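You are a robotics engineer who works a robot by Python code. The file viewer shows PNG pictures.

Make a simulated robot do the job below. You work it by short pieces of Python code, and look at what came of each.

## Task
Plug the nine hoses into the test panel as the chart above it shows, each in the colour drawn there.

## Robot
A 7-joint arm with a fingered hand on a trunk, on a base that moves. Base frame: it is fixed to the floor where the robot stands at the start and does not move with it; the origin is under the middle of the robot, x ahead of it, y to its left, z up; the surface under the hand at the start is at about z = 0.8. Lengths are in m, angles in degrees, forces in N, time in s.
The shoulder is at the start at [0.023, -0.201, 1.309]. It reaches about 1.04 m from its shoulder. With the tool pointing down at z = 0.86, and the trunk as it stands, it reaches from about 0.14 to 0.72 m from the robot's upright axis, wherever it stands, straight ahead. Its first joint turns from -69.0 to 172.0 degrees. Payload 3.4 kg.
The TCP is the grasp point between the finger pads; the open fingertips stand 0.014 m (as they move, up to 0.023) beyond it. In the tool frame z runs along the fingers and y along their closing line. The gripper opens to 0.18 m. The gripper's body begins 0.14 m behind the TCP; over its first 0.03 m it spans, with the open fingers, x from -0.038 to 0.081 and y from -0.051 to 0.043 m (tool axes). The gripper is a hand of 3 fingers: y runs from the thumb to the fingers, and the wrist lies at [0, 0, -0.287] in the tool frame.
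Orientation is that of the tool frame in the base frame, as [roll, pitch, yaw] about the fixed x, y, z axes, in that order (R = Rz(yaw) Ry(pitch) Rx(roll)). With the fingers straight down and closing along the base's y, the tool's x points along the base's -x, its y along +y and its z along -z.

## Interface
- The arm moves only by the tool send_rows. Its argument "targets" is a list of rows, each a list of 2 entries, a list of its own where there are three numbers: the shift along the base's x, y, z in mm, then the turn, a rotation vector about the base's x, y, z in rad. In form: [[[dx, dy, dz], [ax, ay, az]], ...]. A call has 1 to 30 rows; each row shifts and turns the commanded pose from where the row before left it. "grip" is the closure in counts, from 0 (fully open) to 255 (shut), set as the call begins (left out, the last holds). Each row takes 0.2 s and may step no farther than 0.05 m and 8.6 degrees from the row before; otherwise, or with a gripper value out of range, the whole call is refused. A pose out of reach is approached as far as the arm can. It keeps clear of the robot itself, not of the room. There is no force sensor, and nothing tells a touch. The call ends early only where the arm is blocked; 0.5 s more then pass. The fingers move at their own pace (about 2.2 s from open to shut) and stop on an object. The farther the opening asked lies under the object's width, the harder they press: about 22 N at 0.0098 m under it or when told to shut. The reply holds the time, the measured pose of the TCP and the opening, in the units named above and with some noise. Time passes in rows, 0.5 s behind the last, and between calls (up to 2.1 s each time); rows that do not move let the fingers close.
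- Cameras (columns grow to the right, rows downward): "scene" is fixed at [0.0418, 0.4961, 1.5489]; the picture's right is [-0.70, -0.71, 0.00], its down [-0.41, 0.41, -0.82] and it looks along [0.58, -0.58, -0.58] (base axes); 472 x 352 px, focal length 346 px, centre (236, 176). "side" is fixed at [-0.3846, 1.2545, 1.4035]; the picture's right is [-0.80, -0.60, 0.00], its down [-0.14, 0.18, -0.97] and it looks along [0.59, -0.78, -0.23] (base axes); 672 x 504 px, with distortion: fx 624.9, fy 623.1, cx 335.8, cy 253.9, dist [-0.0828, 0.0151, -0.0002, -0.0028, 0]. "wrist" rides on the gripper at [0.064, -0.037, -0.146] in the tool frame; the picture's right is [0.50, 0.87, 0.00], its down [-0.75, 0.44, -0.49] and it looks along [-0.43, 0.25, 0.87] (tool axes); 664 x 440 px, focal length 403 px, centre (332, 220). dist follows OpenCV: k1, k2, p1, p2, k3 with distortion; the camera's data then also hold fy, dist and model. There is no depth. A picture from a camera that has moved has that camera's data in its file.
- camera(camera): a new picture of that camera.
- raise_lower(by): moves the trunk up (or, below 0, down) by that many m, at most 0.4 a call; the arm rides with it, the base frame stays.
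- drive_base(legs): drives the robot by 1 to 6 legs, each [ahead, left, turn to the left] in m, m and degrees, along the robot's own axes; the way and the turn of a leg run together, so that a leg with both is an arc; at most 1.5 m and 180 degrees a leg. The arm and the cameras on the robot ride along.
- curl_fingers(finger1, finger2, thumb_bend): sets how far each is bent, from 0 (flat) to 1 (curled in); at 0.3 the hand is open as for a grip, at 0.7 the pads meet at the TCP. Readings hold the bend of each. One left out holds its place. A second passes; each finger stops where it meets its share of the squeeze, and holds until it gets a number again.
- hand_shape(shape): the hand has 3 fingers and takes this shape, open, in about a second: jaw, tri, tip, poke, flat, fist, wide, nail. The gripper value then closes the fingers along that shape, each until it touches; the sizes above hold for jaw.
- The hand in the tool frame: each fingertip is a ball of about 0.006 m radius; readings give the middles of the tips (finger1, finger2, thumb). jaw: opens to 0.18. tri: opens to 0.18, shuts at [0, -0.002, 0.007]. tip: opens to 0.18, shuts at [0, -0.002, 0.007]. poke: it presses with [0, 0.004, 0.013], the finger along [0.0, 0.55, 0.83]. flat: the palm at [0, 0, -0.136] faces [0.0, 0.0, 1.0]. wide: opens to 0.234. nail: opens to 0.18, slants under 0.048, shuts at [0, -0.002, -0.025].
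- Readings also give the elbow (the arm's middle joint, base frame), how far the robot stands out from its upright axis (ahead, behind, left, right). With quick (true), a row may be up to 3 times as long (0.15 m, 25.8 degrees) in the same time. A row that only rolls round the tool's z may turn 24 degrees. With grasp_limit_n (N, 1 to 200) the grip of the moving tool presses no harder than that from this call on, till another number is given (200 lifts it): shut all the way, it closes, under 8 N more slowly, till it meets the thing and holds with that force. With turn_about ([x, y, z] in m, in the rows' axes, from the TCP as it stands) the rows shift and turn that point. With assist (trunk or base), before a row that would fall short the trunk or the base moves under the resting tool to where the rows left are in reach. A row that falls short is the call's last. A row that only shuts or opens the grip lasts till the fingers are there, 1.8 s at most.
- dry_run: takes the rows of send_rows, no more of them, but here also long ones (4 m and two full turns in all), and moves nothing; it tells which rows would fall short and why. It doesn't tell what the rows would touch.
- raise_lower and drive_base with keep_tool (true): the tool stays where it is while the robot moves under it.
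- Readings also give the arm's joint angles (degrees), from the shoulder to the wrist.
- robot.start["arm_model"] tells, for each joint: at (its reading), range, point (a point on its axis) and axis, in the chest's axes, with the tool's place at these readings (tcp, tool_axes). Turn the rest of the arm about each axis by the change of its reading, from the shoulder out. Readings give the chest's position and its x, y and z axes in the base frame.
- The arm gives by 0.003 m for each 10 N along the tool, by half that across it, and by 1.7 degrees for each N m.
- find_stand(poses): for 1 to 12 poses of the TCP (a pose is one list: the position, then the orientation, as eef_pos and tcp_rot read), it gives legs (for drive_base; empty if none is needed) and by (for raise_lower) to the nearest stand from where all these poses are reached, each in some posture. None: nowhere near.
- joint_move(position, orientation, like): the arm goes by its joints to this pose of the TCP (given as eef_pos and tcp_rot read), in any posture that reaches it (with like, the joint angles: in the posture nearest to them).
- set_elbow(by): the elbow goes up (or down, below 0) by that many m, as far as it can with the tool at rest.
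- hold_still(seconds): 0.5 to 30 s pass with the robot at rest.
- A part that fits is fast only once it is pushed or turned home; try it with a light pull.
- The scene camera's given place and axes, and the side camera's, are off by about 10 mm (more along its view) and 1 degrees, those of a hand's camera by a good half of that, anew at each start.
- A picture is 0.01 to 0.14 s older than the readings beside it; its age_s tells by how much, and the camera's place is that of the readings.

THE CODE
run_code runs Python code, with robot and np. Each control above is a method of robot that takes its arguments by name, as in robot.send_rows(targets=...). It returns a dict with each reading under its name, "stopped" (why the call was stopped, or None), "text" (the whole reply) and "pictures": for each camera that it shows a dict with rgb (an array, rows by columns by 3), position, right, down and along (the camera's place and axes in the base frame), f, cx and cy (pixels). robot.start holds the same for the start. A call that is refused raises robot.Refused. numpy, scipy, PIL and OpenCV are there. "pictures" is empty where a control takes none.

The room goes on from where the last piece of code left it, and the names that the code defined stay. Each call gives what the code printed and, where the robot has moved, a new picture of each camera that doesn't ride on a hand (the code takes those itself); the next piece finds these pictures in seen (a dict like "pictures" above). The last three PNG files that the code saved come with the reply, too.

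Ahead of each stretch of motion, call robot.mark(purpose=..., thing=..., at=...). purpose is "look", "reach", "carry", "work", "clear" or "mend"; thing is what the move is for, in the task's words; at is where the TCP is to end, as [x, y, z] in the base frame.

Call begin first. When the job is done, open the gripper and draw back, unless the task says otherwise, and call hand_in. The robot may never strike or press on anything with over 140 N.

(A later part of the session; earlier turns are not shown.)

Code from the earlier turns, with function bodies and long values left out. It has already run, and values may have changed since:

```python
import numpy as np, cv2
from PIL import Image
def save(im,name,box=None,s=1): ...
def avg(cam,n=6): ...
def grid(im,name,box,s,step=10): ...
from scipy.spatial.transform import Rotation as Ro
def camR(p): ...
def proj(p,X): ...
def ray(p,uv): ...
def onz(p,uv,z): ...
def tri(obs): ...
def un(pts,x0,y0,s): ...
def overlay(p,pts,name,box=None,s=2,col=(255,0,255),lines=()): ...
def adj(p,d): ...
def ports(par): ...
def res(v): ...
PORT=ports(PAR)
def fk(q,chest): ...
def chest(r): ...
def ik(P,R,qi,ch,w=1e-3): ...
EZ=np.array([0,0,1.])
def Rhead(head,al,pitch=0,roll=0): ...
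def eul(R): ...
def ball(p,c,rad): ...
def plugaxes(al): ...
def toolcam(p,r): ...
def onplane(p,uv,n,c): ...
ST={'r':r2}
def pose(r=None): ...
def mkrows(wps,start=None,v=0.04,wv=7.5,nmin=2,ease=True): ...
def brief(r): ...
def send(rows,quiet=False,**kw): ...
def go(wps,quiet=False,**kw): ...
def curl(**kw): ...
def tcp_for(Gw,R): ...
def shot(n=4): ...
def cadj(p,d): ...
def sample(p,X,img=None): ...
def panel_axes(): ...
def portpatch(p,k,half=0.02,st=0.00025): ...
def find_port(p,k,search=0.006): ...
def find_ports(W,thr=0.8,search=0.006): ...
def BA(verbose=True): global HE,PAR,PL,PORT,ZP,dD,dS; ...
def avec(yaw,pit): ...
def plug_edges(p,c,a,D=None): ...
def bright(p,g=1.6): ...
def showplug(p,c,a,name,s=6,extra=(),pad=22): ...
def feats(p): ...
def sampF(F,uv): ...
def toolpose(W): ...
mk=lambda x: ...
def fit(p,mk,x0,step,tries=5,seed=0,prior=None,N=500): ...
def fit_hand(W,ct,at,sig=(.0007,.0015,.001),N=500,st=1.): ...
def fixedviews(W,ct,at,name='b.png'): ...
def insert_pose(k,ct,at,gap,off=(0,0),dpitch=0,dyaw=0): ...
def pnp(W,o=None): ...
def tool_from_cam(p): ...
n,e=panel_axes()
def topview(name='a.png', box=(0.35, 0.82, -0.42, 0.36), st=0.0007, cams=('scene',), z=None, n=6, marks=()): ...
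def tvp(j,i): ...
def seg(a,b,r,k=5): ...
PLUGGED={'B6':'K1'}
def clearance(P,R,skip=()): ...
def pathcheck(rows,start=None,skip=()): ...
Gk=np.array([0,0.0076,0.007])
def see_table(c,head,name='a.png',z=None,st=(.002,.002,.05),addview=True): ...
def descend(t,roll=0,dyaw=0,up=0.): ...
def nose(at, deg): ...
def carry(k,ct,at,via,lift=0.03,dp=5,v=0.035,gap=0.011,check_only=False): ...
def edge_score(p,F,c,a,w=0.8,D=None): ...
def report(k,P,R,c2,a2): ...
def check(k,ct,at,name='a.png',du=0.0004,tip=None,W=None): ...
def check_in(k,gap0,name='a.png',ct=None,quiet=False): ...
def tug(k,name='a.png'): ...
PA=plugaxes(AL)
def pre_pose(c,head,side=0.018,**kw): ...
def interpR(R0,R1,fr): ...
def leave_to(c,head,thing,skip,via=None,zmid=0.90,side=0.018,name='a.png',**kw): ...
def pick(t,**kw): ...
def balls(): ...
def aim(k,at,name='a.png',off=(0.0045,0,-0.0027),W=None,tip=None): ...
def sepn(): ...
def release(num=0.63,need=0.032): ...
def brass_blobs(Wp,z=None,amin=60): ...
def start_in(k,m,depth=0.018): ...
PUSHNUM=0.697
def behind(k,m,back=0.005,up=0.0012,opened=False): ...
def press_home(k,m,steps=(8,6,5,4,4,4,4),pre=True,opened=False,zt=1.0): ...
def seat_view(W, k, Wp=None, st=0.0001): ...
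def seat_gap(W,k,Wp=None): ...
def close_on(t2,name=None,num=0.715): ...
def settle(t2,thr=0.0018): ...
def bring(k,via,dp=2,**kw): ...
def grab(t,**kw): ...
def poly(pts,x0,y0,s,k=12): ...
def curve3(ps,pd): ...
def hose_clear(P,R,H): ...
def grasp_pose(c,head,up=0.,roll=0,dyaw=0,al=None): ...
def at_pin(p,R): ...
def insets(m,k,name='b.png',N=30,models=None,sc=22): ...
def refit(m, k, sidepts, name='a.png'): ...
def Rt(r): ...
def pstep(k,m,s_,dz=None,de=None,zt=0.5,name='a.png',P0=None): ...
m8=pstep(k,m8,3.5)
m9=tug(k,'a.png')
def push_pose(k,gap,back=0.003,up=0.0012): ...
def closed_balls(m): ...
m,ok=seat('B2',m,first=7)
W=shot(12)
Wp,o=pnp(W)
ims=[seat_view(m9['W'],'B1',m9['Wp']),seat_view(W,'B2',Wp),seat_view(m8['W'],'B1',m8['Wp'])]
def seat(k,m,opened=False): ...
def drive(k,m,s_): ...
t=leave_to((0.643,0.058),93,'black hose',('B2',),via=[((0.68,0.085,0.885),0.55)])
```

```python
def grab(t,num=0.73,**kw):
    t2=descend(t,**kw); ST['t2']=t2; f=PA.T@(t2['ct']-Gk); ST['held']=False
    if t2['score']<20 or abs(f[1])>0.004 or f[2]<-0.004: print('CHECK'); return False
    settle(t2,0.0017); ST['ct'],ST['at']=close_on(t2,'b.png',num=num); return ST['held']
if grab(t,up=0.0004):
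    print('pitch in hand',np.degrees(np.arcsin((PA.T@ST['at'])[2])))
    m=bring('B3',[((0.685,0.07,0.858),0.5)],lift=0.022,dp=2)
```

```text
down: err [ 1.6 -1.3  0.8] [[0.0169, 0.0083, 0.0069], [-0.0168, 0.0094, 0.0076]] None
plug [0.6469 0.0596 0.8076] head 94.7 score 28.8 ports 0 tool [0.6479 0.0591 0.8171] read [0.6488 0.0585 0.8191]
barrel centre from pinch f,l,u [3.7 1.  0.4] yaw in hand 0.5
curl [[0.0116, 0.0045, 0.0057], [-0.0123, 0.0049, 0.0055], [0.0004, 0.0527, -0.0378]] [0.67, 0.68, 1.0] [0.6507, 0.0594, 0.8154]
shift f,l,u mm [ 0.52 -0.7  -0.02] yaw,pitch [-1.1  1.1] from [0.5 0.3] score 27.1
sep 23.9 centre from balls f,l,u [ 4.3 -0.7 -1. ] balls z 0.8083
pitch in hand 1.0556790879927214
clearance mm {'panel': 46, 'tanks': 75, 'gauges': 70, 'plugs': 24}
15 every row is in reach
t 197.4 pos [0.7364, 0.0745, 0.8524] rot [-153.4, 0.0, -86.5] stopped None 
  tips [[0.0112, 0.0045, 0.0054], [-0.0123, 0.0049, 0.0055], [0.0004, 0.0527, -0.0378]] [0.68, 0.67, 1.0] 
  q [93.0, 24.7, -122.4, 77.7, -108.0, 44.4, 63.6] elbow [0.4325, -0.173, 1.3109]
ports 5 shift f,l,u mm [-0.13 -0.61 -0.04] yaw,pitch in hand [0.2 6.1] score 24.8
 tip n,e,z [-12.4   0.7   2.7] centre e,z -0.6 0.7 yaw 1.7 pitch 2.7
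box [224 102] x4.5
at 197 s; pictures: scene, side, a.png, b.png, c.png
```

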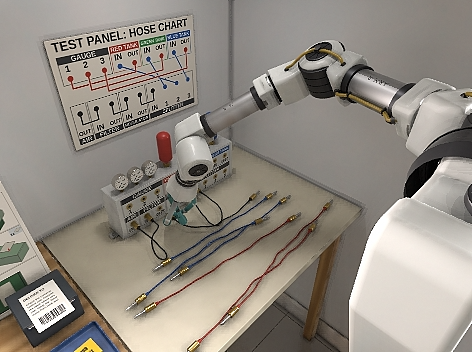

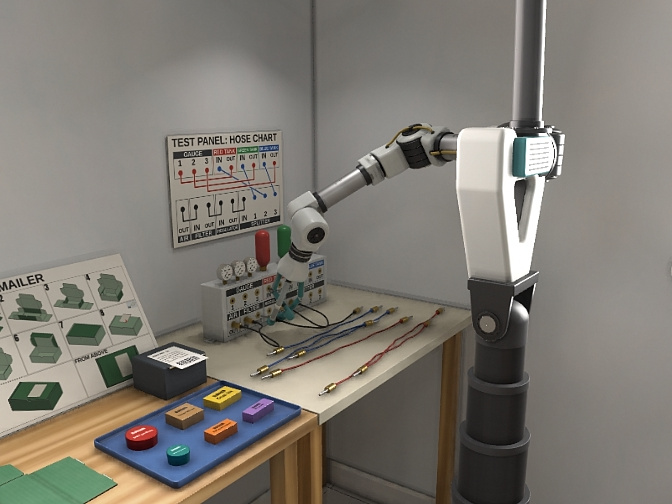

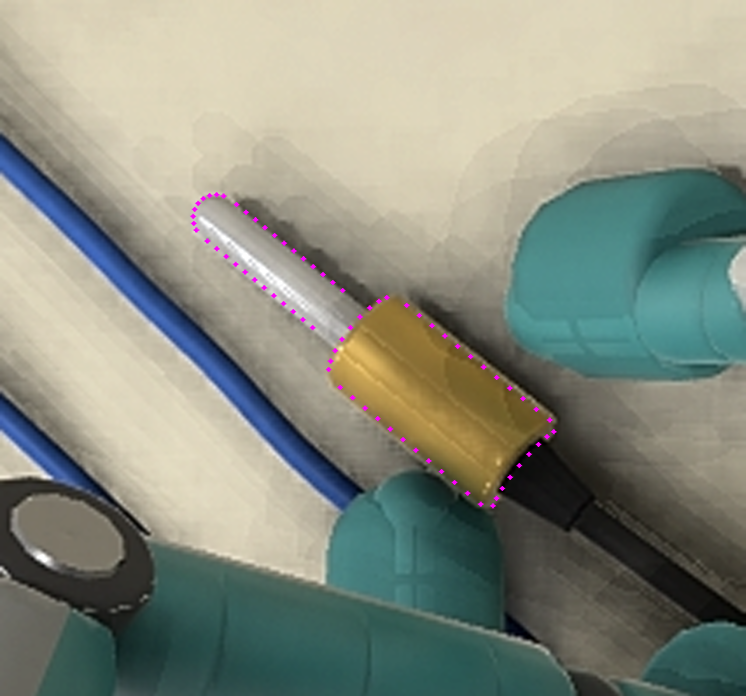

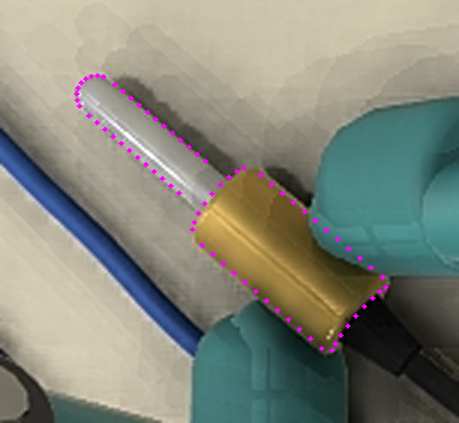

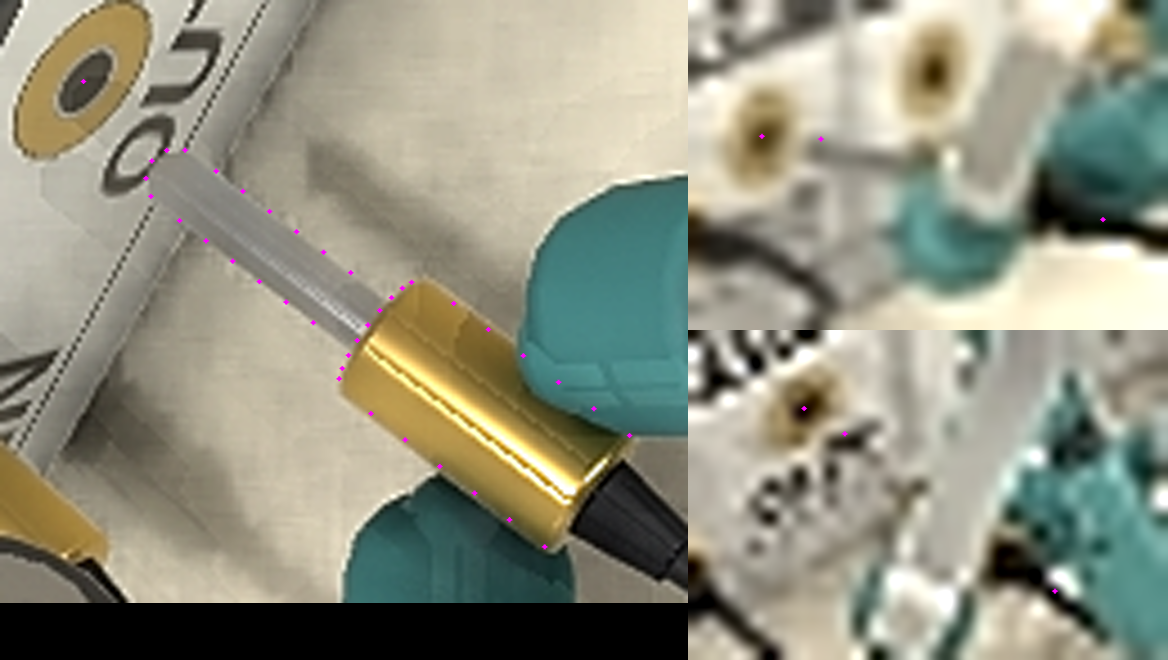

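```python
def enter(k,m,dz=0.0005,depth=0.011):
    robot.mark(purpose='work',thing=ST['thing'],at=(PORT[k]+[-0.028,0,0.008]).round(3).tolist())
    ct,at=m['ct'],m['at']
    w1=insert_pose(k,ct,at,0.005,off=(0,dz)); w2=insert_pose(k,ct,at,-depth,off=(0,dz*0.5))
    rows=mkrows([w1],start=(m['P'],m['R']),v=0.006,wv=3,ease=False)+mkrows([w2],start=w1,v=0.004,ease=False)
    if pathcheck(rows)<0.001: print('NOT MOVED'); return None
    r=send(rows,quiet=True); m2=check_in(k,0.029-depth,'b.png'); print('hand err',((m2['P']-w2[0])*1e3).round(1),r['stopped'])
    return m2
def second(k,m):
    if m is None or m['gap']>0.0225 or abs(m['balls'][2])>0.0035 or sepn()<0.019: print('CHECK enter'); return m,False
    curl(finger1=0.76,finger2=0.76)
    s_=m['gap']*1e3-10.0; d=n*s_+EZ*float(np.clip(0.8-m['balls'][2]*1e3,-1,1))*0.5
    rows=[[(d/3).round(2).tolist(),[0,0,0]]]*3
    if pathcheck(rows)<0.001: print('NOT MOVED'); return m,False
    send(rows,quiet=True); m=check_in(k,0.012,'b.png')
    return m,m['gap']<0.0155
k='B3'; m2=enter(k,m); m3,ok=second(k,m2)
if ok: m4,ok=seat(k,m3)
```

```text
clearance mm {'panel': 19, 'tanks': 62, 'gauges': 44, 'plugs': 11}
gap 19.3 yaw -0.8 pitch -0.4 sc 20 np 6 | balls from centre n,e,z [-4.1 -0.4  1.2] | tips [[12.2, 6.2, 6.0], [-11.4, 6.3, 6.1]]
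hand err [-0.3  0.3  0.9] None
curl [[0.0107, 0.0032, 0.0058], [-0.0108, 0.0043, 0.0062], [0.0004, 0.0527, -0.0378]] [0.68, 0.68, 1.0] [0.7594, 0.0754, 0.8511]
clearance mm {'panel': 10, 'tanks': 53, 'gauges': 36, 'plugs': 9}
gap 11.4 yaw -0.8 pitch 0.1 sc 17 np 5 | balls from centre n,e,z [-3.3  0.2  1.3] | tips [[11.1, 4.8, 6.0], [-11.7, 5.3, 6.4]]
curl [[0.0192, 0.0111, 0.0072], [-0.0186, 0.0114, 0.0068], [0.0004, 0.0527, -0.0378]] [0.63, 0.63, 1.0] [0.77, 0.0755, 0.8513]
gap 11.7 yaw 1.2 pitch 0.3 sc 18 np 4 | balls from centre n,e,z [-5.7  1.1 -1.3] | tips [[19.2, 11.1, 7.2], [-18.6, 11.4, 6.8]]
behind err [-0.4 -2.1  1.2]
curl [[0.009, 0.0034, 0.0077], [-0.0085, 0.0033, 0.0063], [0.0004, 0.0527, -0.0378]] [0.69, 0.69, 1.0] [0.7488, 0.0746, 0.852]
gap 11.7 yaw 1.2 pitch -0.3 sc 19 np 5 | balls from centre n,e,z [-19.3   0.2   2. ] | tips [[9.0, 3.4, 7.7], [-8.5, 3.3, 6.3]]
gap 11.6 yaw 1.0 pitch -0.1 sc 18 np 5 | balls from centre n,e,z [-16.6  -0.4  -1. ] | tips [[8.9, 5.6, 7.5], [-9.0, 6.1, 8.2]]
   cmd 5.5 lag n,e,z [ 0.9  0.8 -0.1] each ball [[-16.5, -9.3, -0.6], [-16.6, 8.6, -1.4]] 
curl [[0.0067, 0.002, 0.0057], [-0.0074, 0.0031, 0.0059], [0.0004, 0.0527, -0.0378]] [0.7, 0.69, 1.0] [0.7512, 0.0731, 0.8495]
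gap 9.3 yaw 0.6 pitch -0.3 sc 16 np 5 | balls from centre n,e,z [-17.5  -0.4   0.7] | tips [[8.3, 4.1, 6.2], [-7.9, 5.3, 5.6]]
   cmd 11.5 lag n,e,z [5.6 0.4 2.1] each ball [[-16.9, -8.5, 0.7], [-18.2, 7.7, 0.6]] 
gap 1.8 yaw 0.0 pitch -0.1 sc 15 np 4 | balls from centre n,e,z [-17.5  -0.2   0.7] | tips [[8.3, 4.1, 6.2], [-7.9, 5.3, 5.6]]
   cmd 17.5 lag n,e,z [4.  0.2 2.1] each ball [[-16.8, -8.3, 0.7], [-18.2, 7.9, 0.6]] 
gap -0.9 yaw 1.8 pitch -0.2 sc 14 np 5 | balls from centre n,e,z [-17.3  -0.1   0.3] | tips [[8.3, 4.1, 6.2], [-7.9, 5.3, 5.6]]
   cmd 22.3 lag n,e,z [5.9 0.5 2.4] each ball [[-16.6, -8.2, 0.3], [-17.9, 8.0, 0.3]] 
gauge [-2.4 -2.8 -2.7 -2.4 -2.5]
curl [[0.0109, 0.0105, 0.0066], [-0.0108, 0.0085, 0.0079], [0.0004, 0.0527, -0.0378]] [0.66, 0.66, 1.0] [0.7733, 0.0762, 0.8493]
gap -1.2 yaw 0.2 pitch -0.1 sc 14 np 4 | balls from centre n,e,z [-18.9  -0.3   5.1] | tips [[5.9, -1.6, 5.7], [-8.0, -2.9, 5.9]]
gauge after pull [-2.7 -3.1 -3.  -2.6 -2.8]
HOME
at 211 s; pictures: scene, side, b.png, a.png
```

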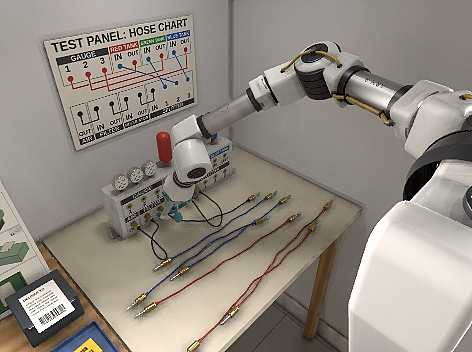

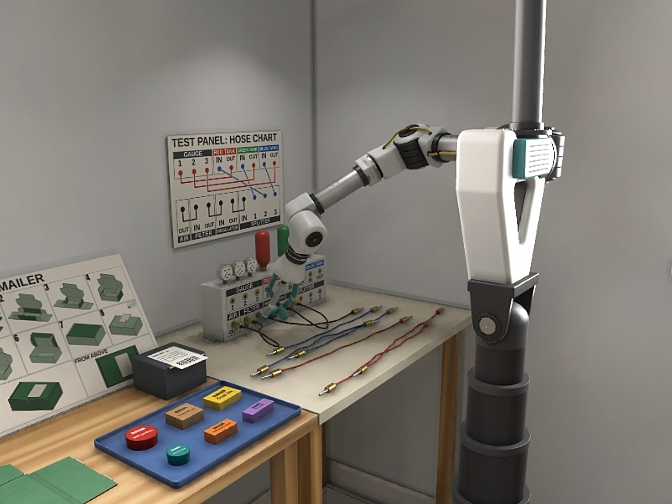

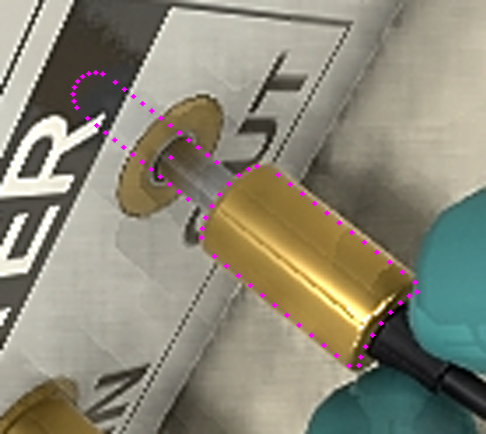

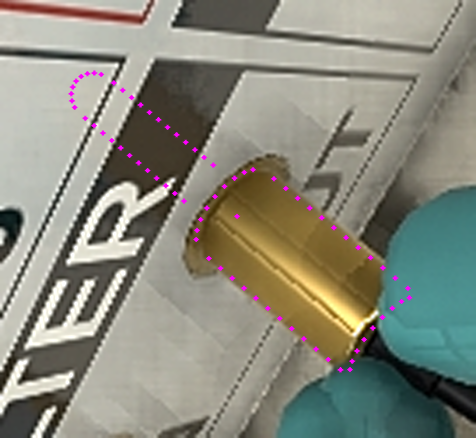

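```python
topview('a.png',box=(0.50,0.82,-0.36,0.24),st=0.0006,cams=('scene','side'),n=10)
W=shot(8); Wp,o=pnp(W); Image.fromarray(np.clip(W['rgb']*1.5,0,255).astype(np.uint8)).save('b.png')
```

```text
at 211 s; pictures: a.png, b.png
```

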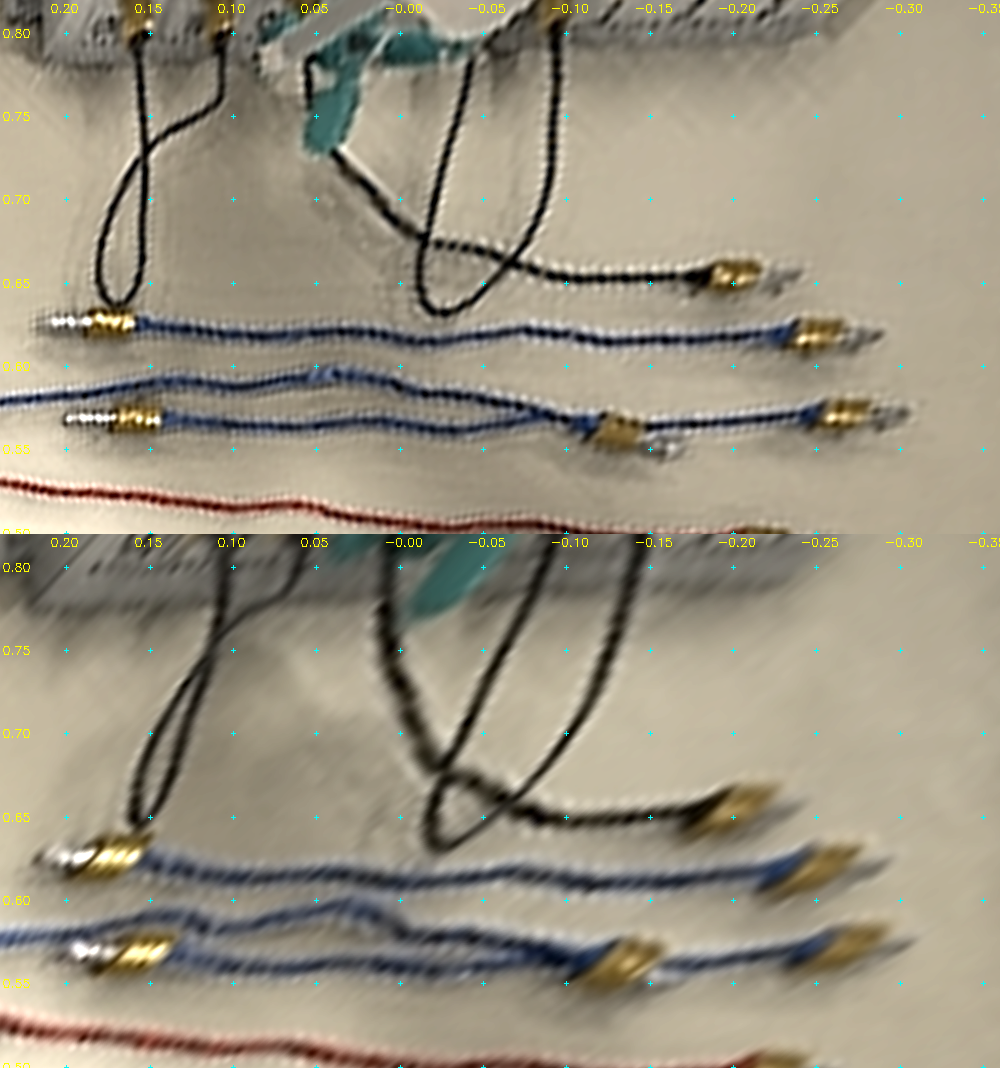

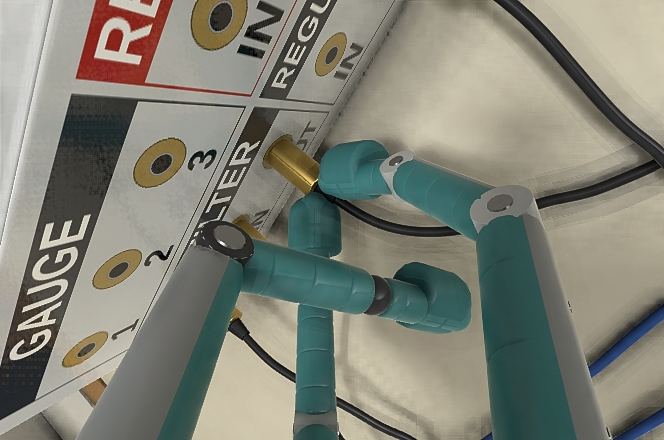

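```python
t=leave_to((0.657,-0.200),-89,'black hose',('B3',),via=[((0.69,-0.03,0.905),0.45)])
print(ST['r']['elbow'] if 'elbow' in ST['r'] else '')
```

```text
at grasp {'panel': 83, 'tanks': 111, 'gauges': 161, 'plugs': 72}
clearance mm {'panel': 35, 'tanks': 74, 'gauges': 56, 'plugs': 19}
15 every row is in reach
curl [[0.0172, 0.0091, 0.0076], [-0.0182, 0.0091, 0.0068], [0.0004, 0.0527, -0.0378]] [0.64, 0.64, 1.0] [0.7572, 0.0719, 0.8511]
t 215.7 pos [0.6367, -0.1877, 0.8555] rot [-150.4, -0.1, -179.1] stopped None 
  tips [[0.0168, 0.0103, 0.0067], [-0.0182, 0.0091, 0.0068], [0.0004, 0.0527, -0.0378]] [0.64, 0.64, 1.0] 
  q [93.2, 34.7, -124.0, 73.5, -102.4, 78.4, 133.1] elbow [0.404, -0.2316, 1.3056]
plug [ 0.656  -0.1978  0.8076] head -90.8 score 28.0 ports 1 tool [ 0.6365 -0.1863  0.8559] read [ 0.6367 -0.1877  0.8555]
[0.404, -0.2316, 1.3056]
at 216 s; pictures: scene, side, a.png
```

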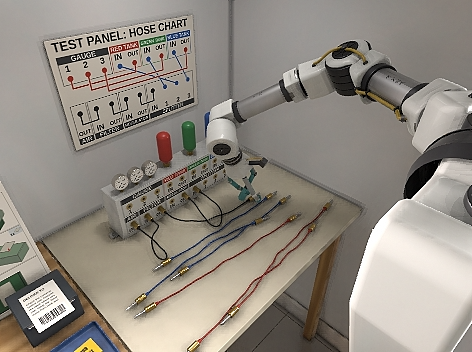

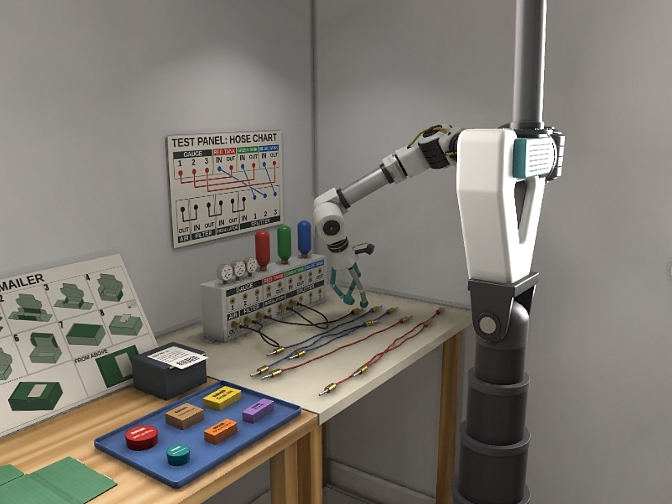

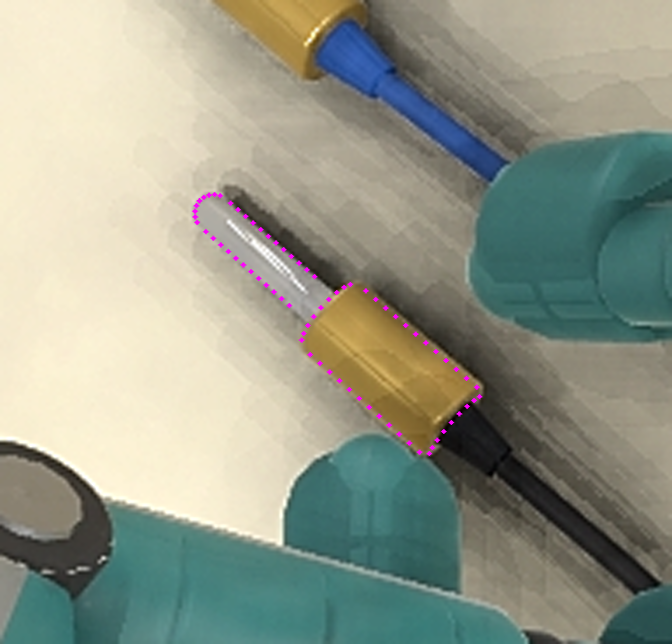

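```python
if grab(t,up=0.0004):
    k='B4'; robot.mark(purpose='carry',thing=ST['thing'],at=(PORT[k]+[-0.055,0,0.01]).round(3).tolist())
    P0,R0=pose(); Rz=lambda d:Ro.from_euler('z',d,degrees=True).as_matrix()
    wps=[(P0+[-0.004,0.003,0.022],R0),(np.array([0.595,-0.155,0.85]),R0),(np.array([0.562,-0.095,0.853]),Rz(5)@R0),(np.array([0.572,-0.045,0.858]),Rz(22)@R0)]
    rows=mkrows(wps,v=0.03); d=robot.dry_run(targets=rows)['text'].split('\n')[0]; print(d)
    if pathcheck(rows)>0.003 and 'every row' in d: send(rows)
    topview('a.png',box=(0.48,0.82,-0.30,0.24),st=0.0007,cams=('scene','side'),n=8)
    W=shot(5); Image.fromarray(np.clip(W['rgb']*1.3,0,255).astype(np.uint8)).save('c.png')
```

```text
down: err [ 1.3 -0.2  1.1] [[0.0168, 0.0103, 0.0067], [-0.0182, 0.0091, 0.0068]] None
plug [ 0.6545 -0.1985  0.8076] head -90.4 score 27.6 ports 0 tool [ 0.6555 -0.1973  0.8189] read [ 0.6573 -0.197   0.8194]
barrel centre from pinch f,l,u [ 4.1 -1.  -1.5] yaw in hand 0.4
curl [[0.0117, 0.0038, 0.006], [-0.0108, 0.0007, 0.0063], [0.0004, 0.0527, -0.0378]] [0.69, 0.69, 1.0] [0.6573, -0.1969, 0.8194]
shift f,l,u mm [ 0.54  1.05 -0.  ] yaw,pitch [-5.8  2. ] from [ 0.4 -0.5] score 23.0
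sep 22.7 centre from balls f,l,u [ 4.7  1.  -3. ] balls z 0.8127
every row is in reach
clearance mm {'panel': 82, 'tanks': 109, 'gauges': 158, 'plugs': 72}
t 220.5 pos [0.5717, -0.0468, 0.8612] rot [-149.7, -0.1, -159.2] stopped None 
  tips [[0.0099, 0.003, 0.0061], [-0.0108, 0.0007, 0.0063], [0.0004, 0.0527, -0.0378]] [0.69, 0.69, 1.0] 
  q [93.6, 27.4, -121.5, 94.9, -110.7, 83.3, 142.7] elbow [0.4296, -0.1914, 1.3102]
at 221 s; pictures: scene, side, b.png, a.png, c.png
```

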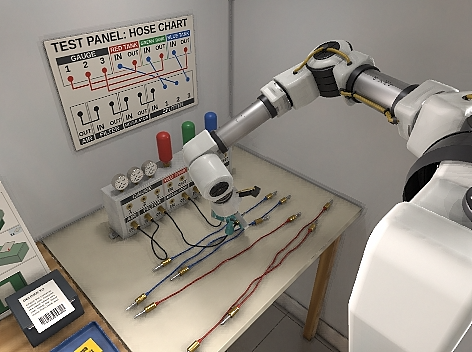

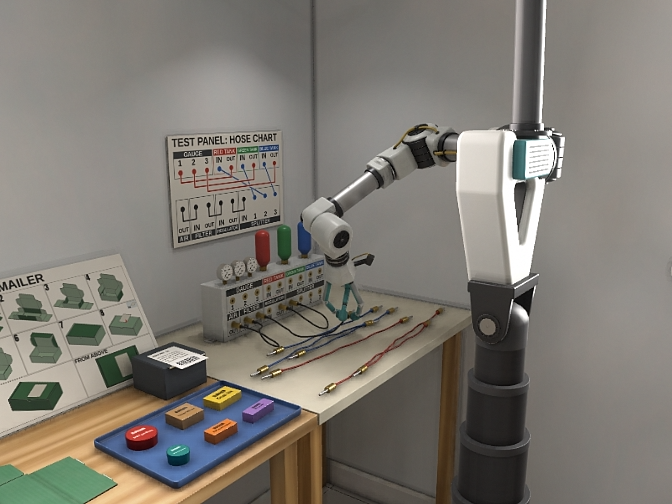

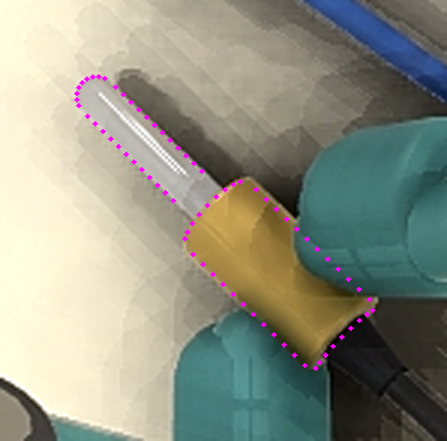

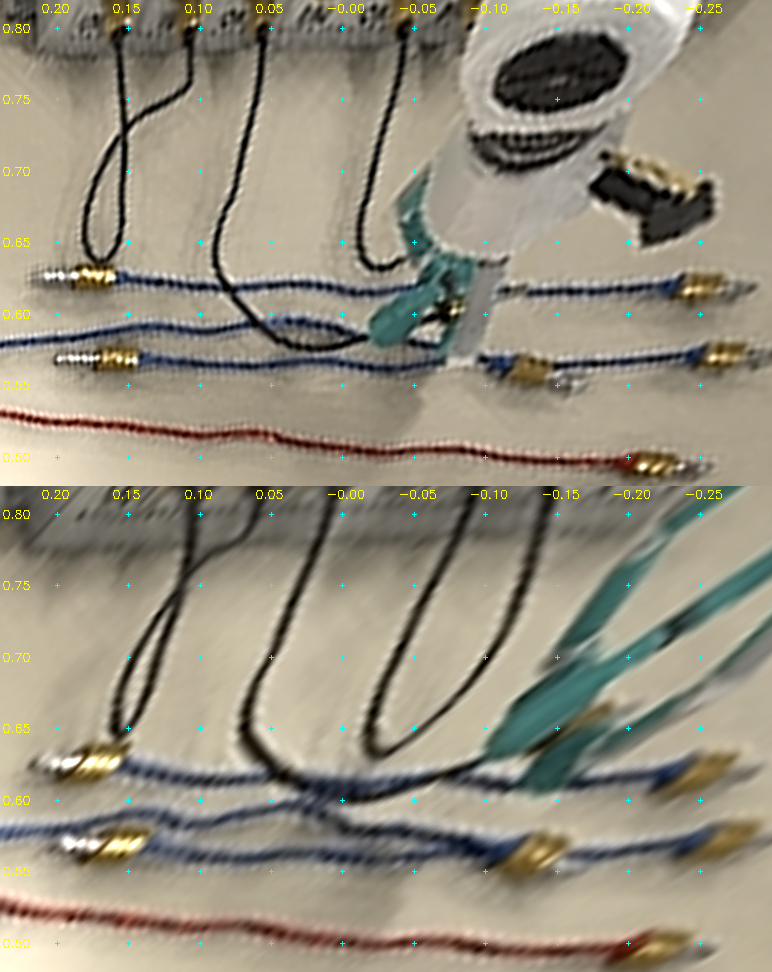

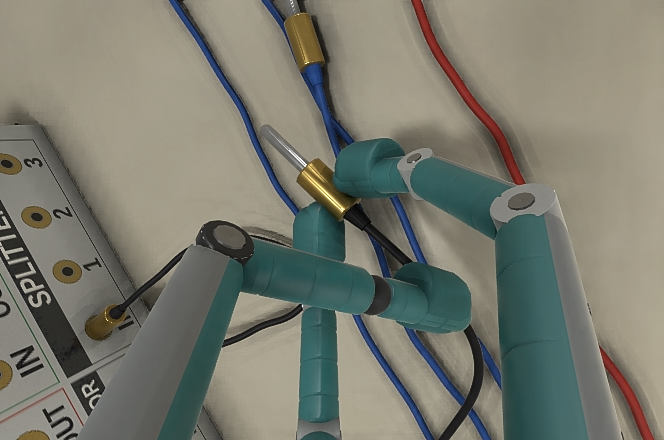

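```python
m=bring('B4',[((0.62,0.005,0.866),0.5)],lift=0.002,dp=2,v=0.03)
```

```text
clearance mm {'panel': 48, 'tanks': 72, 'gauges': 81, 'plugs': 23}
12 every row is in reach
t 223.4 pos [0.7366, 0.0304, 0.8496] rot [-153.7, 0.4, -82.1] stopped None 
  tips [[0.0099, 0.003, 0.0061], [-0.0108, 0.0007, 0.0063], [0.0004, 0.0527, -0.0378]] [0.69, 0.69, 1.0] 
  q [92.4, 31.4, -121.5, 78.5, -105.1, 41.1, 51.7] elbow [0.4161, -0.2126, 1.3065]
ports 4 shift f,l,u mm [-0.65 -0.28 -0.03] yaw,pitch in hand [-5.4  3.1] score 22.9
 tip n,e,z [-9.6  5.  -2.6] centre e,z 4.5 -2.1 yaw 0.7 pitch -0.7
box [231  86] x4.5
at 223 s; pictures: scene, side, c.png
```

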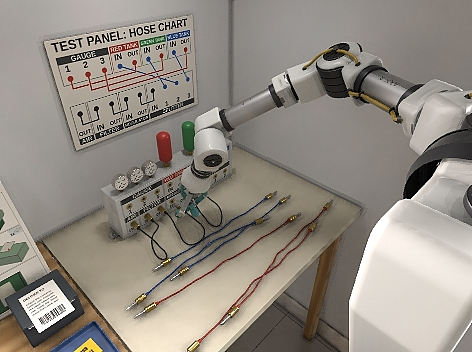

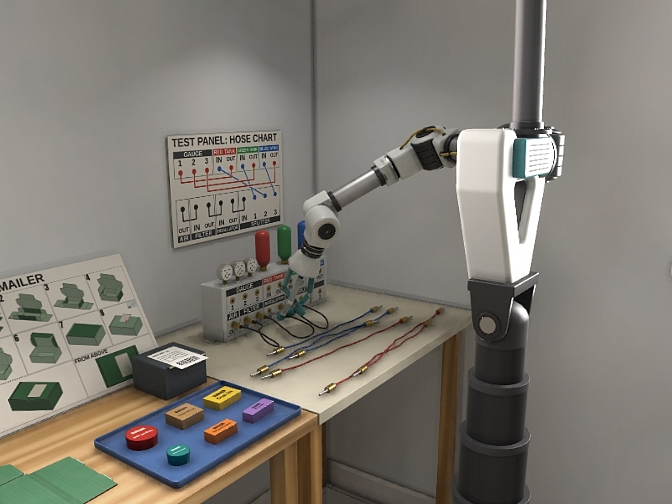

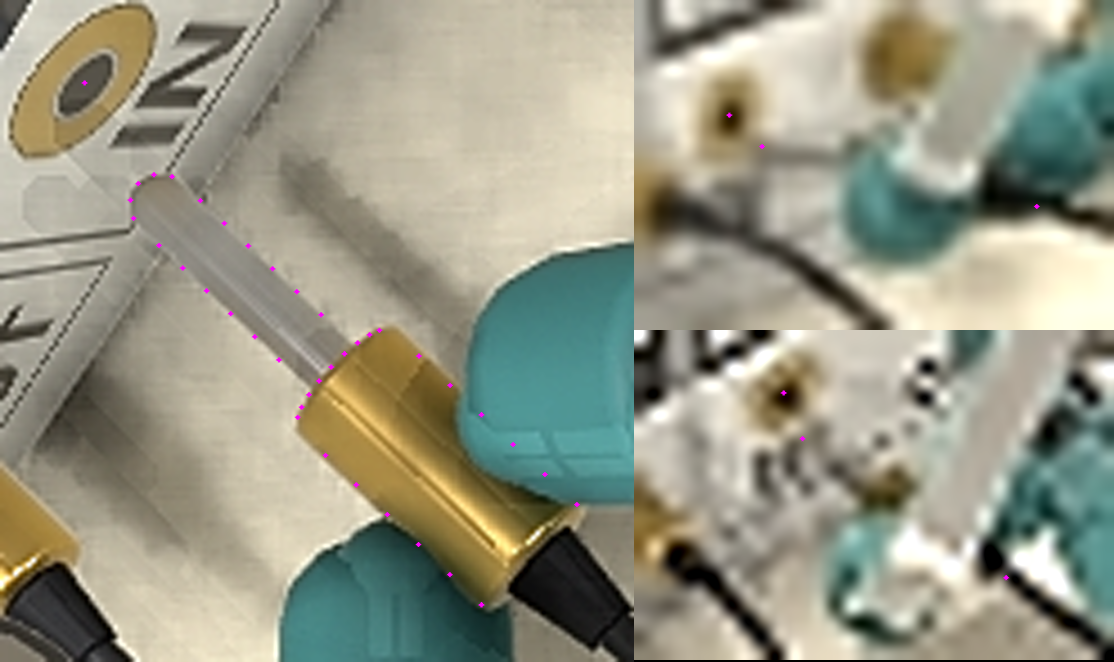

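```python
k='B4'; m2=enter(k,m,dz=0.0,depth=0.012)
```

```text
clearance mm {'panel': 26, 'tanks': 51, 'gauges': 63, 'plugs': 9}
gap 20.5 yaw 2.9 pitch 0.7 sc 18 np 5 | balls from centre n,e,z [-3.6  0.4  2.6] | tips [[9.9, 3.0, 6.1], [-10.8, 0.7, 6.3]]
hand err [-3.  -1.8 -1. ] None
at 225 s; pictures: scene, side, b.png
```

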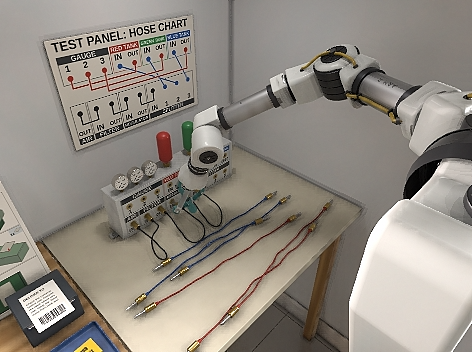

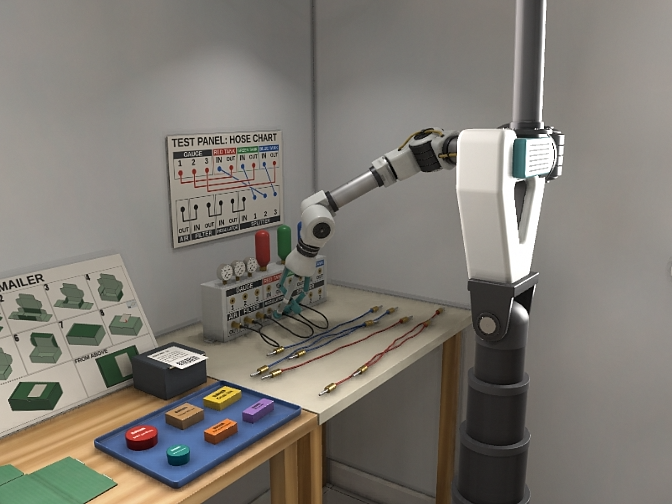

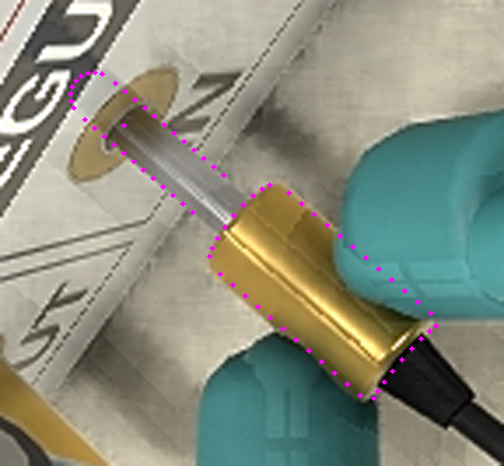

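```python
rows=[[(n*2+e*1.3).round(2).tolist(),[0,0,0]],[(n*3+e*0.3).round(2).tolist(),[0,0,0]],[(n*3).round(2).tolist(),[0,0,0]]]
send(rows,quiet=True); m3=check_in(k,0.013,'b.png')
if m3['gap']<0.0145: m4,ok=seat(k,m3)
```

```text
gap 18.8 yaw 0.4 pitch 0.4 sc 16 np 6 | balls from centre n,e,z [-2.8  1.2  1.1] | tips [[9.1, 5.8, 6.4], [-12.7, 4.7, 5.7]]
at 226 s; pictures: scene, side, b.png
```

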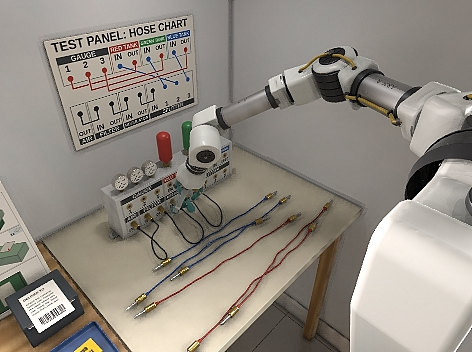

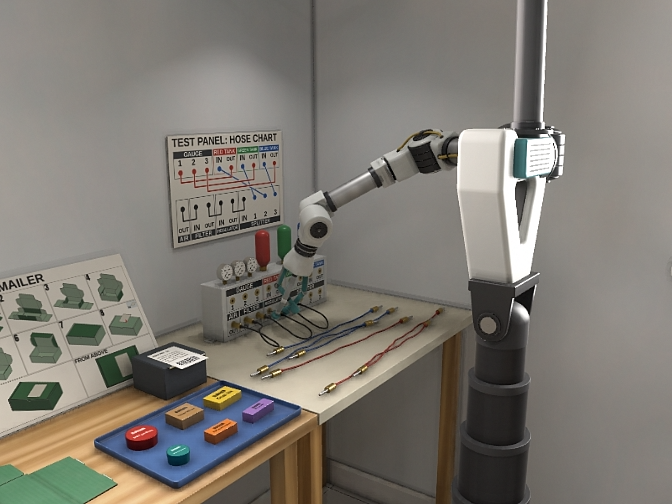

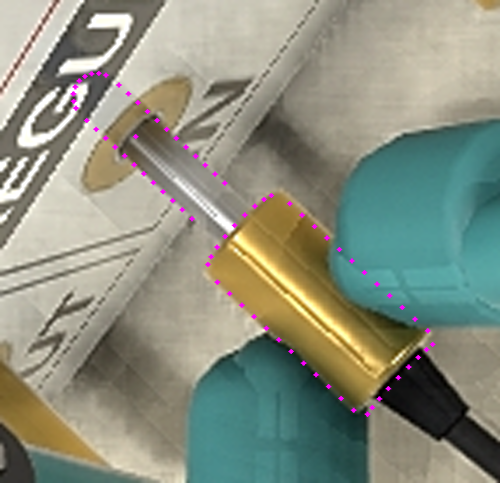

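```python
curl(finger1=0.76,finger2=0.76)
m3=check_in(k,0.016,'a.png')
s_=min(6,m3['gap']*1e3-11.5)
if s_>1.5:
    send([[(n*s_/2).round(2).tolist(),[0,0,0]]]*2,quiet=True); m3=check_in(k,0.013,'b.png')
if m3['gap']<0.0150: m4,ok=seat(k,m3)
```

```text
curl [[0.01, 0.0037, 0.0043], [-0.0113, 0.0032, 0.0061], [0.0004, 0.0527, -0.0378]] [0.68, 0.68, 1.0] [0.7629, 0.0269, 0.8498]
gap 18.5 yaw 1.9 pitch 0.3 sc 18 np 6 | balls from centre n,e,z [-1.   1.1  2.5] | tips [[10.0, 3.7, 4.3], [-11.3, 3.2, 6.1]]
gap 12.5 yaw 1.5 pitch 0.0 sc 16 np 6 | balls from centre n,e,z [-1.5  1.   2.7] | tips [[9.3, 5.0, 4.6], [-11.3, 3.2, 6.1]]
curl [[0.0195, 0.0112, 0.0074], [-0.0199, 0.0115, 0.0072], [0.0004, 0.0527, -0.0378]] [0.63, 0.63, 1.0] [0.7718, 0.0276, 0.8506]
gap 12.0 yaw 1.5 pitch 0.1 sc 18 np 6 | balls from centre n,e,z [-3.6 -0.2 -3.4] | tips [[19.5, 11.2, 7.4], [-19.9, 11.5, 7.2]]
behind err [ 1.2 -1.9  1.9]
curl [[0.0086, 0.0043, 0.0067], [-0.0077, 0.0042, 0.008], [0.0004, 0.0527, -0.0378]] [0.69, 0.69, 1.0] [0.7479, 0.0259, 0.8508]
gap 12.0 yaw 0.8 pitch -0.4 sc 21 np 5 | balls from centre n,e,z [-20.5  -0.    0.4] | tips [[8.6, 4.3, 6.7], [-7.7, 4.2, 8.0]]
gap 12.3 yaw 0.7 pitch -0.5 sc 19 np 5 | balls from centre n,e,z [-18.7   1.   -1.2] | tips [[6.9, 7.3, 6.9], [-9.3, 7.4, 7.4]]
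   cmd 6.7 lag n,e,z [2.3 0.3 0.3] each ball [[-18.7, -7.1, -0.9], [-18.6, 9.1, -1.4]] 
curl [[0.0068, 0.0043, 0.0065], [-0.0077, 0.004, 0.0057], [0.0004, 0.0527, -0.0378]] [0.69, 0.69, 1.0] [0.7534, 0.0257, 0.8505]
gap 9.6 yaw 1.2 pitch -0.5 sc 16 np 5 | balls from centre n,e,z [-16.7   0.1   0. ] | tips [[6.7, 6.3, 5.9], [-7.7, 5.0, 7.5]]
   cmd 12.7 lag n,e,z [4.8 0.1 2. ] each ball [[-17.6, -7.1, 0.4], [-15.7, 7.3, -0.4]] 
gap 2.4 yaw 1.3 pitch -0.0 sc 15 np 5 | balls from centre n,e,z [-18.1  -0.4   0.9] | tips [[6.7, 6.3, 5.9], [-7.9, 7.0, 6.9]]
   cmd 18.7 lag n,e,z [4.  0.6 1.4] each ball [[-18.0, -7.7, 1.6], [-18.1, 6.9, 0.3]] 
gap -1.4 yaw 0.3 pitch 0.6 sc 15 np 4 | balls from centre n,e,z [-18.2  -0.1   1.1] | tips [[6.7, 6.3, 5.9], [-7.9, 7.0, 6.9]]
   cmd 24.1 lag n,e,z [5.7 0.3 1.1] each ball [[-18.1, -7.4, 1.8], [-18.2, 7.2, 0.5]] 
gauge [-1.9 -1.8 -1.8 -2.2 -2.5]
curl [[0.009, 0.003, 0.0083], [-0.0094, 0.003, 0.0082], [0.0004, 0.0527, -0.0378]] [0.69, 0.68, 1.0] [0.7657, 0.0267, 0.8507]
gap -0.6 yaw 0.4 pitch 0.0 sc 18 np 4 | balls from centre n,e,z [-27.7   0.5   2.1] | tips [[6.6, 11.4, 5.7], [-9.1, 10.6, 7.1]]
gauge after pull [-2.6 -2.6 -2.4 -2.3 -2.3]
HOME
at 238 s; pictures: scene, side, b.png, a.png
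```

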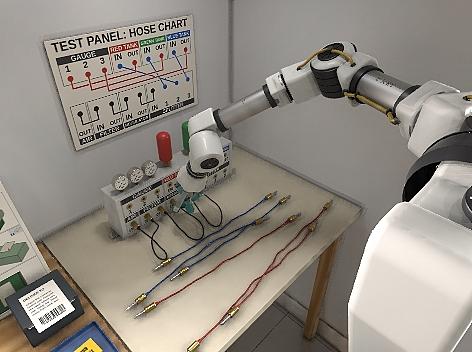

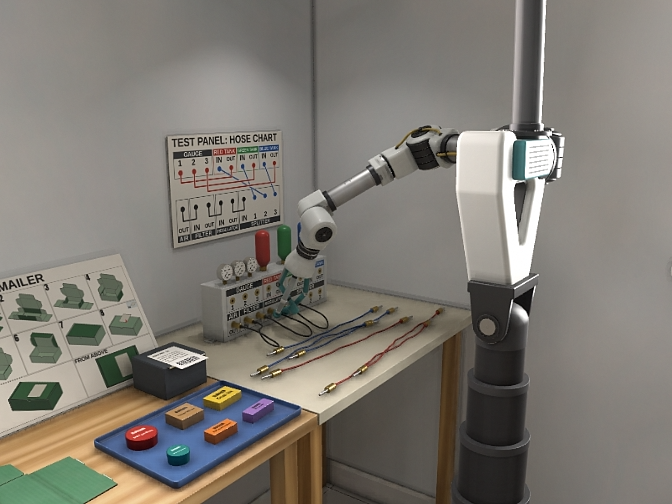

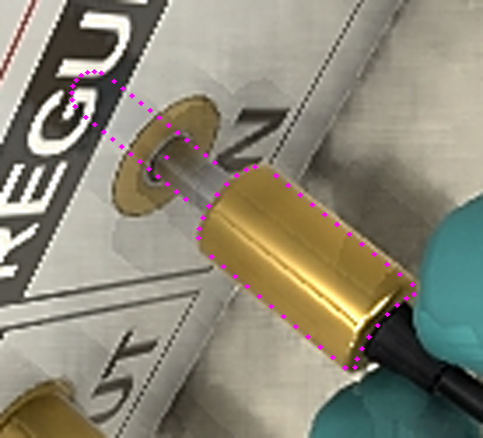

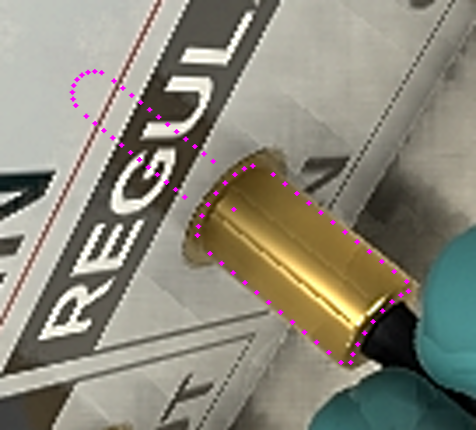

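```python
W=shot(12); Wp,o=pnp(W); print(list(o))
ks=['B4','B5','B2']
for kk in ks: print(kk,seat_gap(W,kk,Wp))
Image.fromarray(np.concatenate([seat_view(W,kk,Wp) for kk in ks],0)).resize((750,1080),Image.BICUBIC).save('b.png')
Image.fromarray(np.clip(W['rgb']*1.4,0,255).astype(np.uint8)).save('c.png')
topview('a.png',box=(0.36,0.82,-0.42,0.36),st=0.0007,n=10)
```

```text
['T1', 'T2', 'T3', 'T4']
B4 [-2.7 -2.6 -2.4 -2.2 -2.3]
B5 [-1.2 -2.6 -2.5 -1.3 -1.4]
B2 [-1.7 -1.5 -1.3 -1.3 -1.1]
at 238 s; pictures: b.png, c.png, a.png
```

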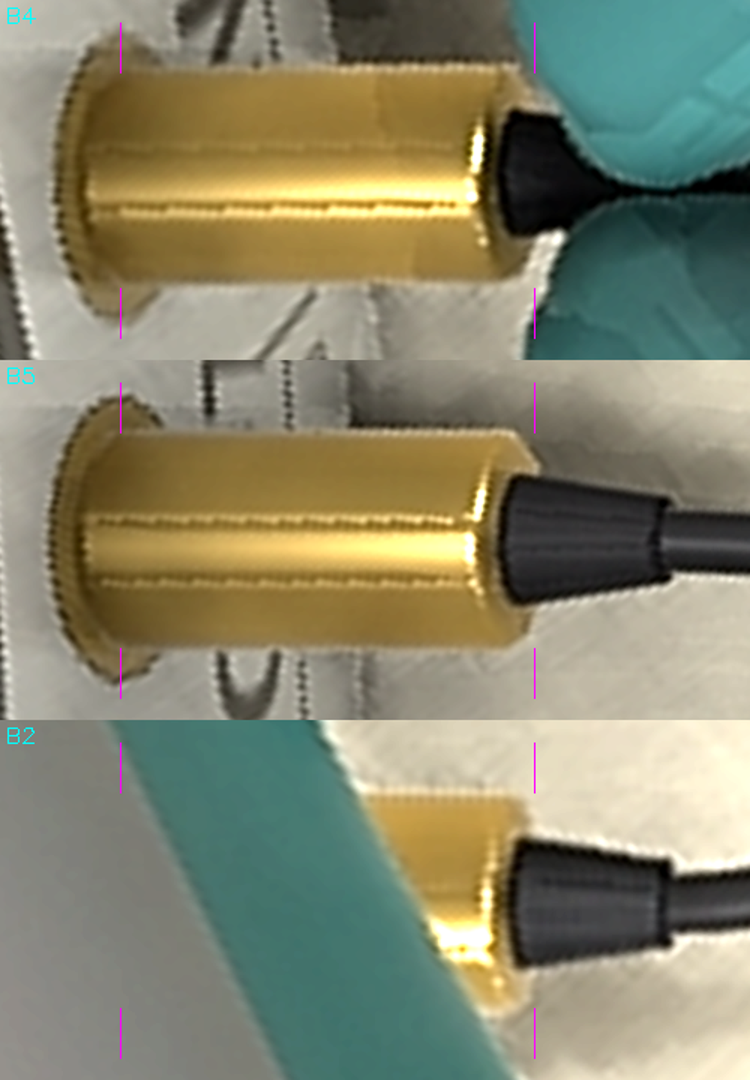

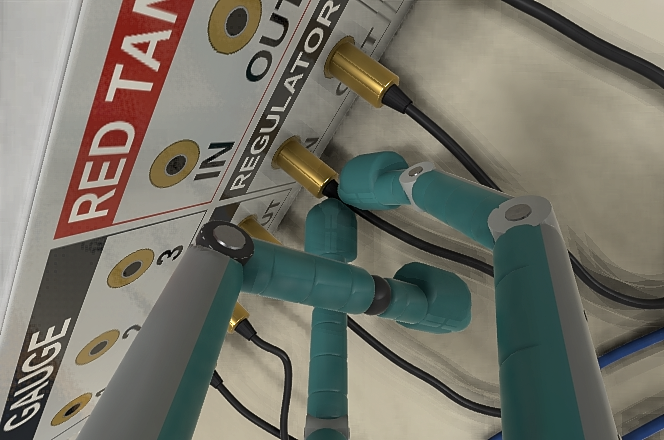

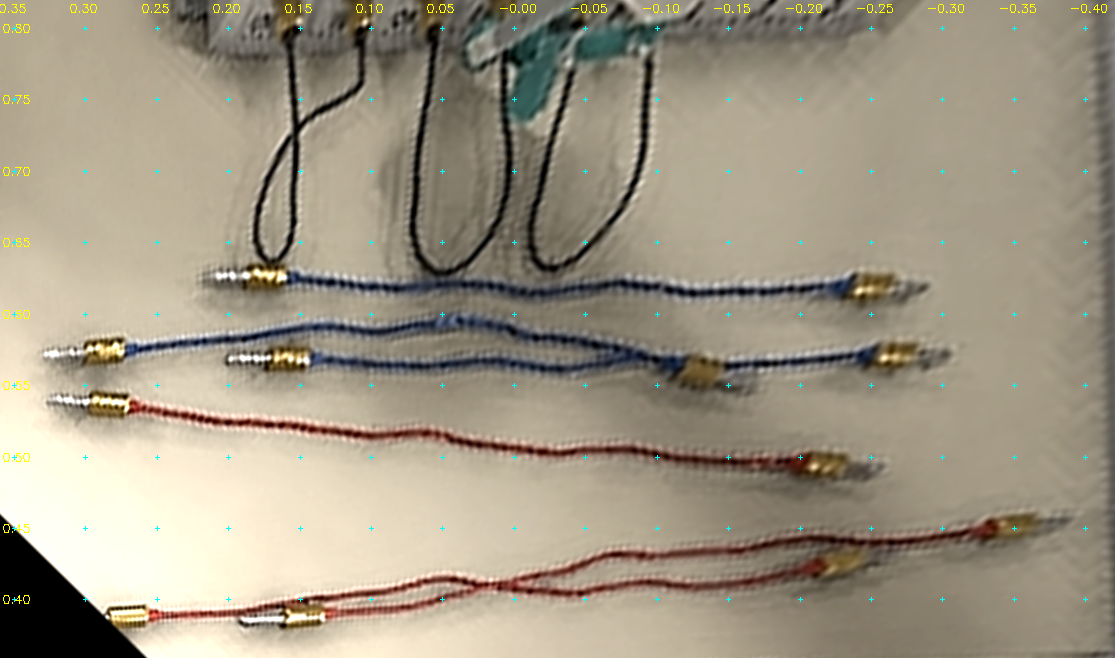

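```python
t=leave_to((0.620,-0.249),-90,'blue hose',('B4',),via=[((0.685,-0.075,0.905),0.45)])
if t and t['score']>22:
    if grab(t,up=-0.0003):
        m=bring('B8',[((0.675,-0.215,0.858),0.45)],lift=0.022,dp=2)
```

```text
at grasp {'panel': 121, 'tanks': 142, 'gauges': 215, 'plugs': 132}
clearance mm {'panel': 32, 'tanks': 57, 'gauges': 63, 'plugs': 17}
15 every row is in reach
curl [[0.017, 0.0095, 0.0068], [-0.0172, 0.0104, 0.0064], [0.0004, 0.0527, -0.0378]] [0.64, 0.64, 1.0] [0.7591, 0.026, 0.8544]
t 243.3 pos [0.603, -0.2376, 0.8547] rot [-150.1, -0.1, 180.0] stopped None 
  tips [[0.017, 0.0095, 0.0068], [-0.0172, 0.0104, 0.0064], [0.0004, 0.0527, -0.0378]] [0.64, 0.64, 1.0] 
  q [93.8, 42.8, -123.8, 80.3, -106.5, 78.6, 133.6] elbow [0.3735, -0.2796, 1.3087]
plug [ 0.6191 -0.2486  0.8076] head -90.9 score 29.7 ports 0 tool [ 0.602  -0.2377  0.8532] read [ 0.603  -0.2376  0.8547]
down: err [-1.6  0.2  1.9] [[0.017, 0.0095, 0.0068], [-0.0172, 0.0104, 0.0064]] None
plug [ 0.6205 -0.2482  0.8076] head -90.9 score 30.1 ports 0 tool [ 0.6179 -0.2465  0.8195] read [ 0.6175 -0.2475  0.8195]
barrel centre from pinch f,l,u [ 4.6  2.6 -2.1] yaw in hand 0.0
curl [[0.0122, 0.0021, 0.0061], [-0.0108, 0.0003, 0.0046], [0.0004, 0.0527, -0.0378]] [0.68, 0.69, 1.0] [0.6215, -0.2481, 0.8193]
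shift f,l,u mm [-1.04 -0.74 -0.02] yaw,pitch [-0.3 -0.2] from [ 0.  -0.1] score 26.3
sep 23.1 centre from balls f,l,u [ 3.  -0.7 -3. ] balls z 0.8141
clearance mm {'panel': 50, 'tanks': 74, 'gauges': 215, 'plugs': 60}
15 every row is in reach
t 250.1 pos [0.7425, -0.1653, 0.849] rot [-151.5, 0.2, -87.8] stopped None 
  tips [[0.0122, 0.0021, 0.0061], [-0.0108, 0.0003, 0.0046], [0.0004, 0.0527, -0.0378]] [0.68, 0.69, 1.0] 
  q [91.1, 49.9, -121.8, 75.9, -99.4, 34.2, 34.1] elbow [0.3406, -0.3146, 1.2963]
ports 7 shift f,l,u mm [-0.34 -0.93  0.23] yaw,pitch in hand [ 1.6 -3.5] score 24.2
 tip n,e,z [-11.4  -0.3  -5. ] centre e,z -1.6 -1.3 yaw 1.8 pitch -5.0
box [223 103] x4.5
at 250 s; pictures: scene, side, a.png, b.png, c.png
```

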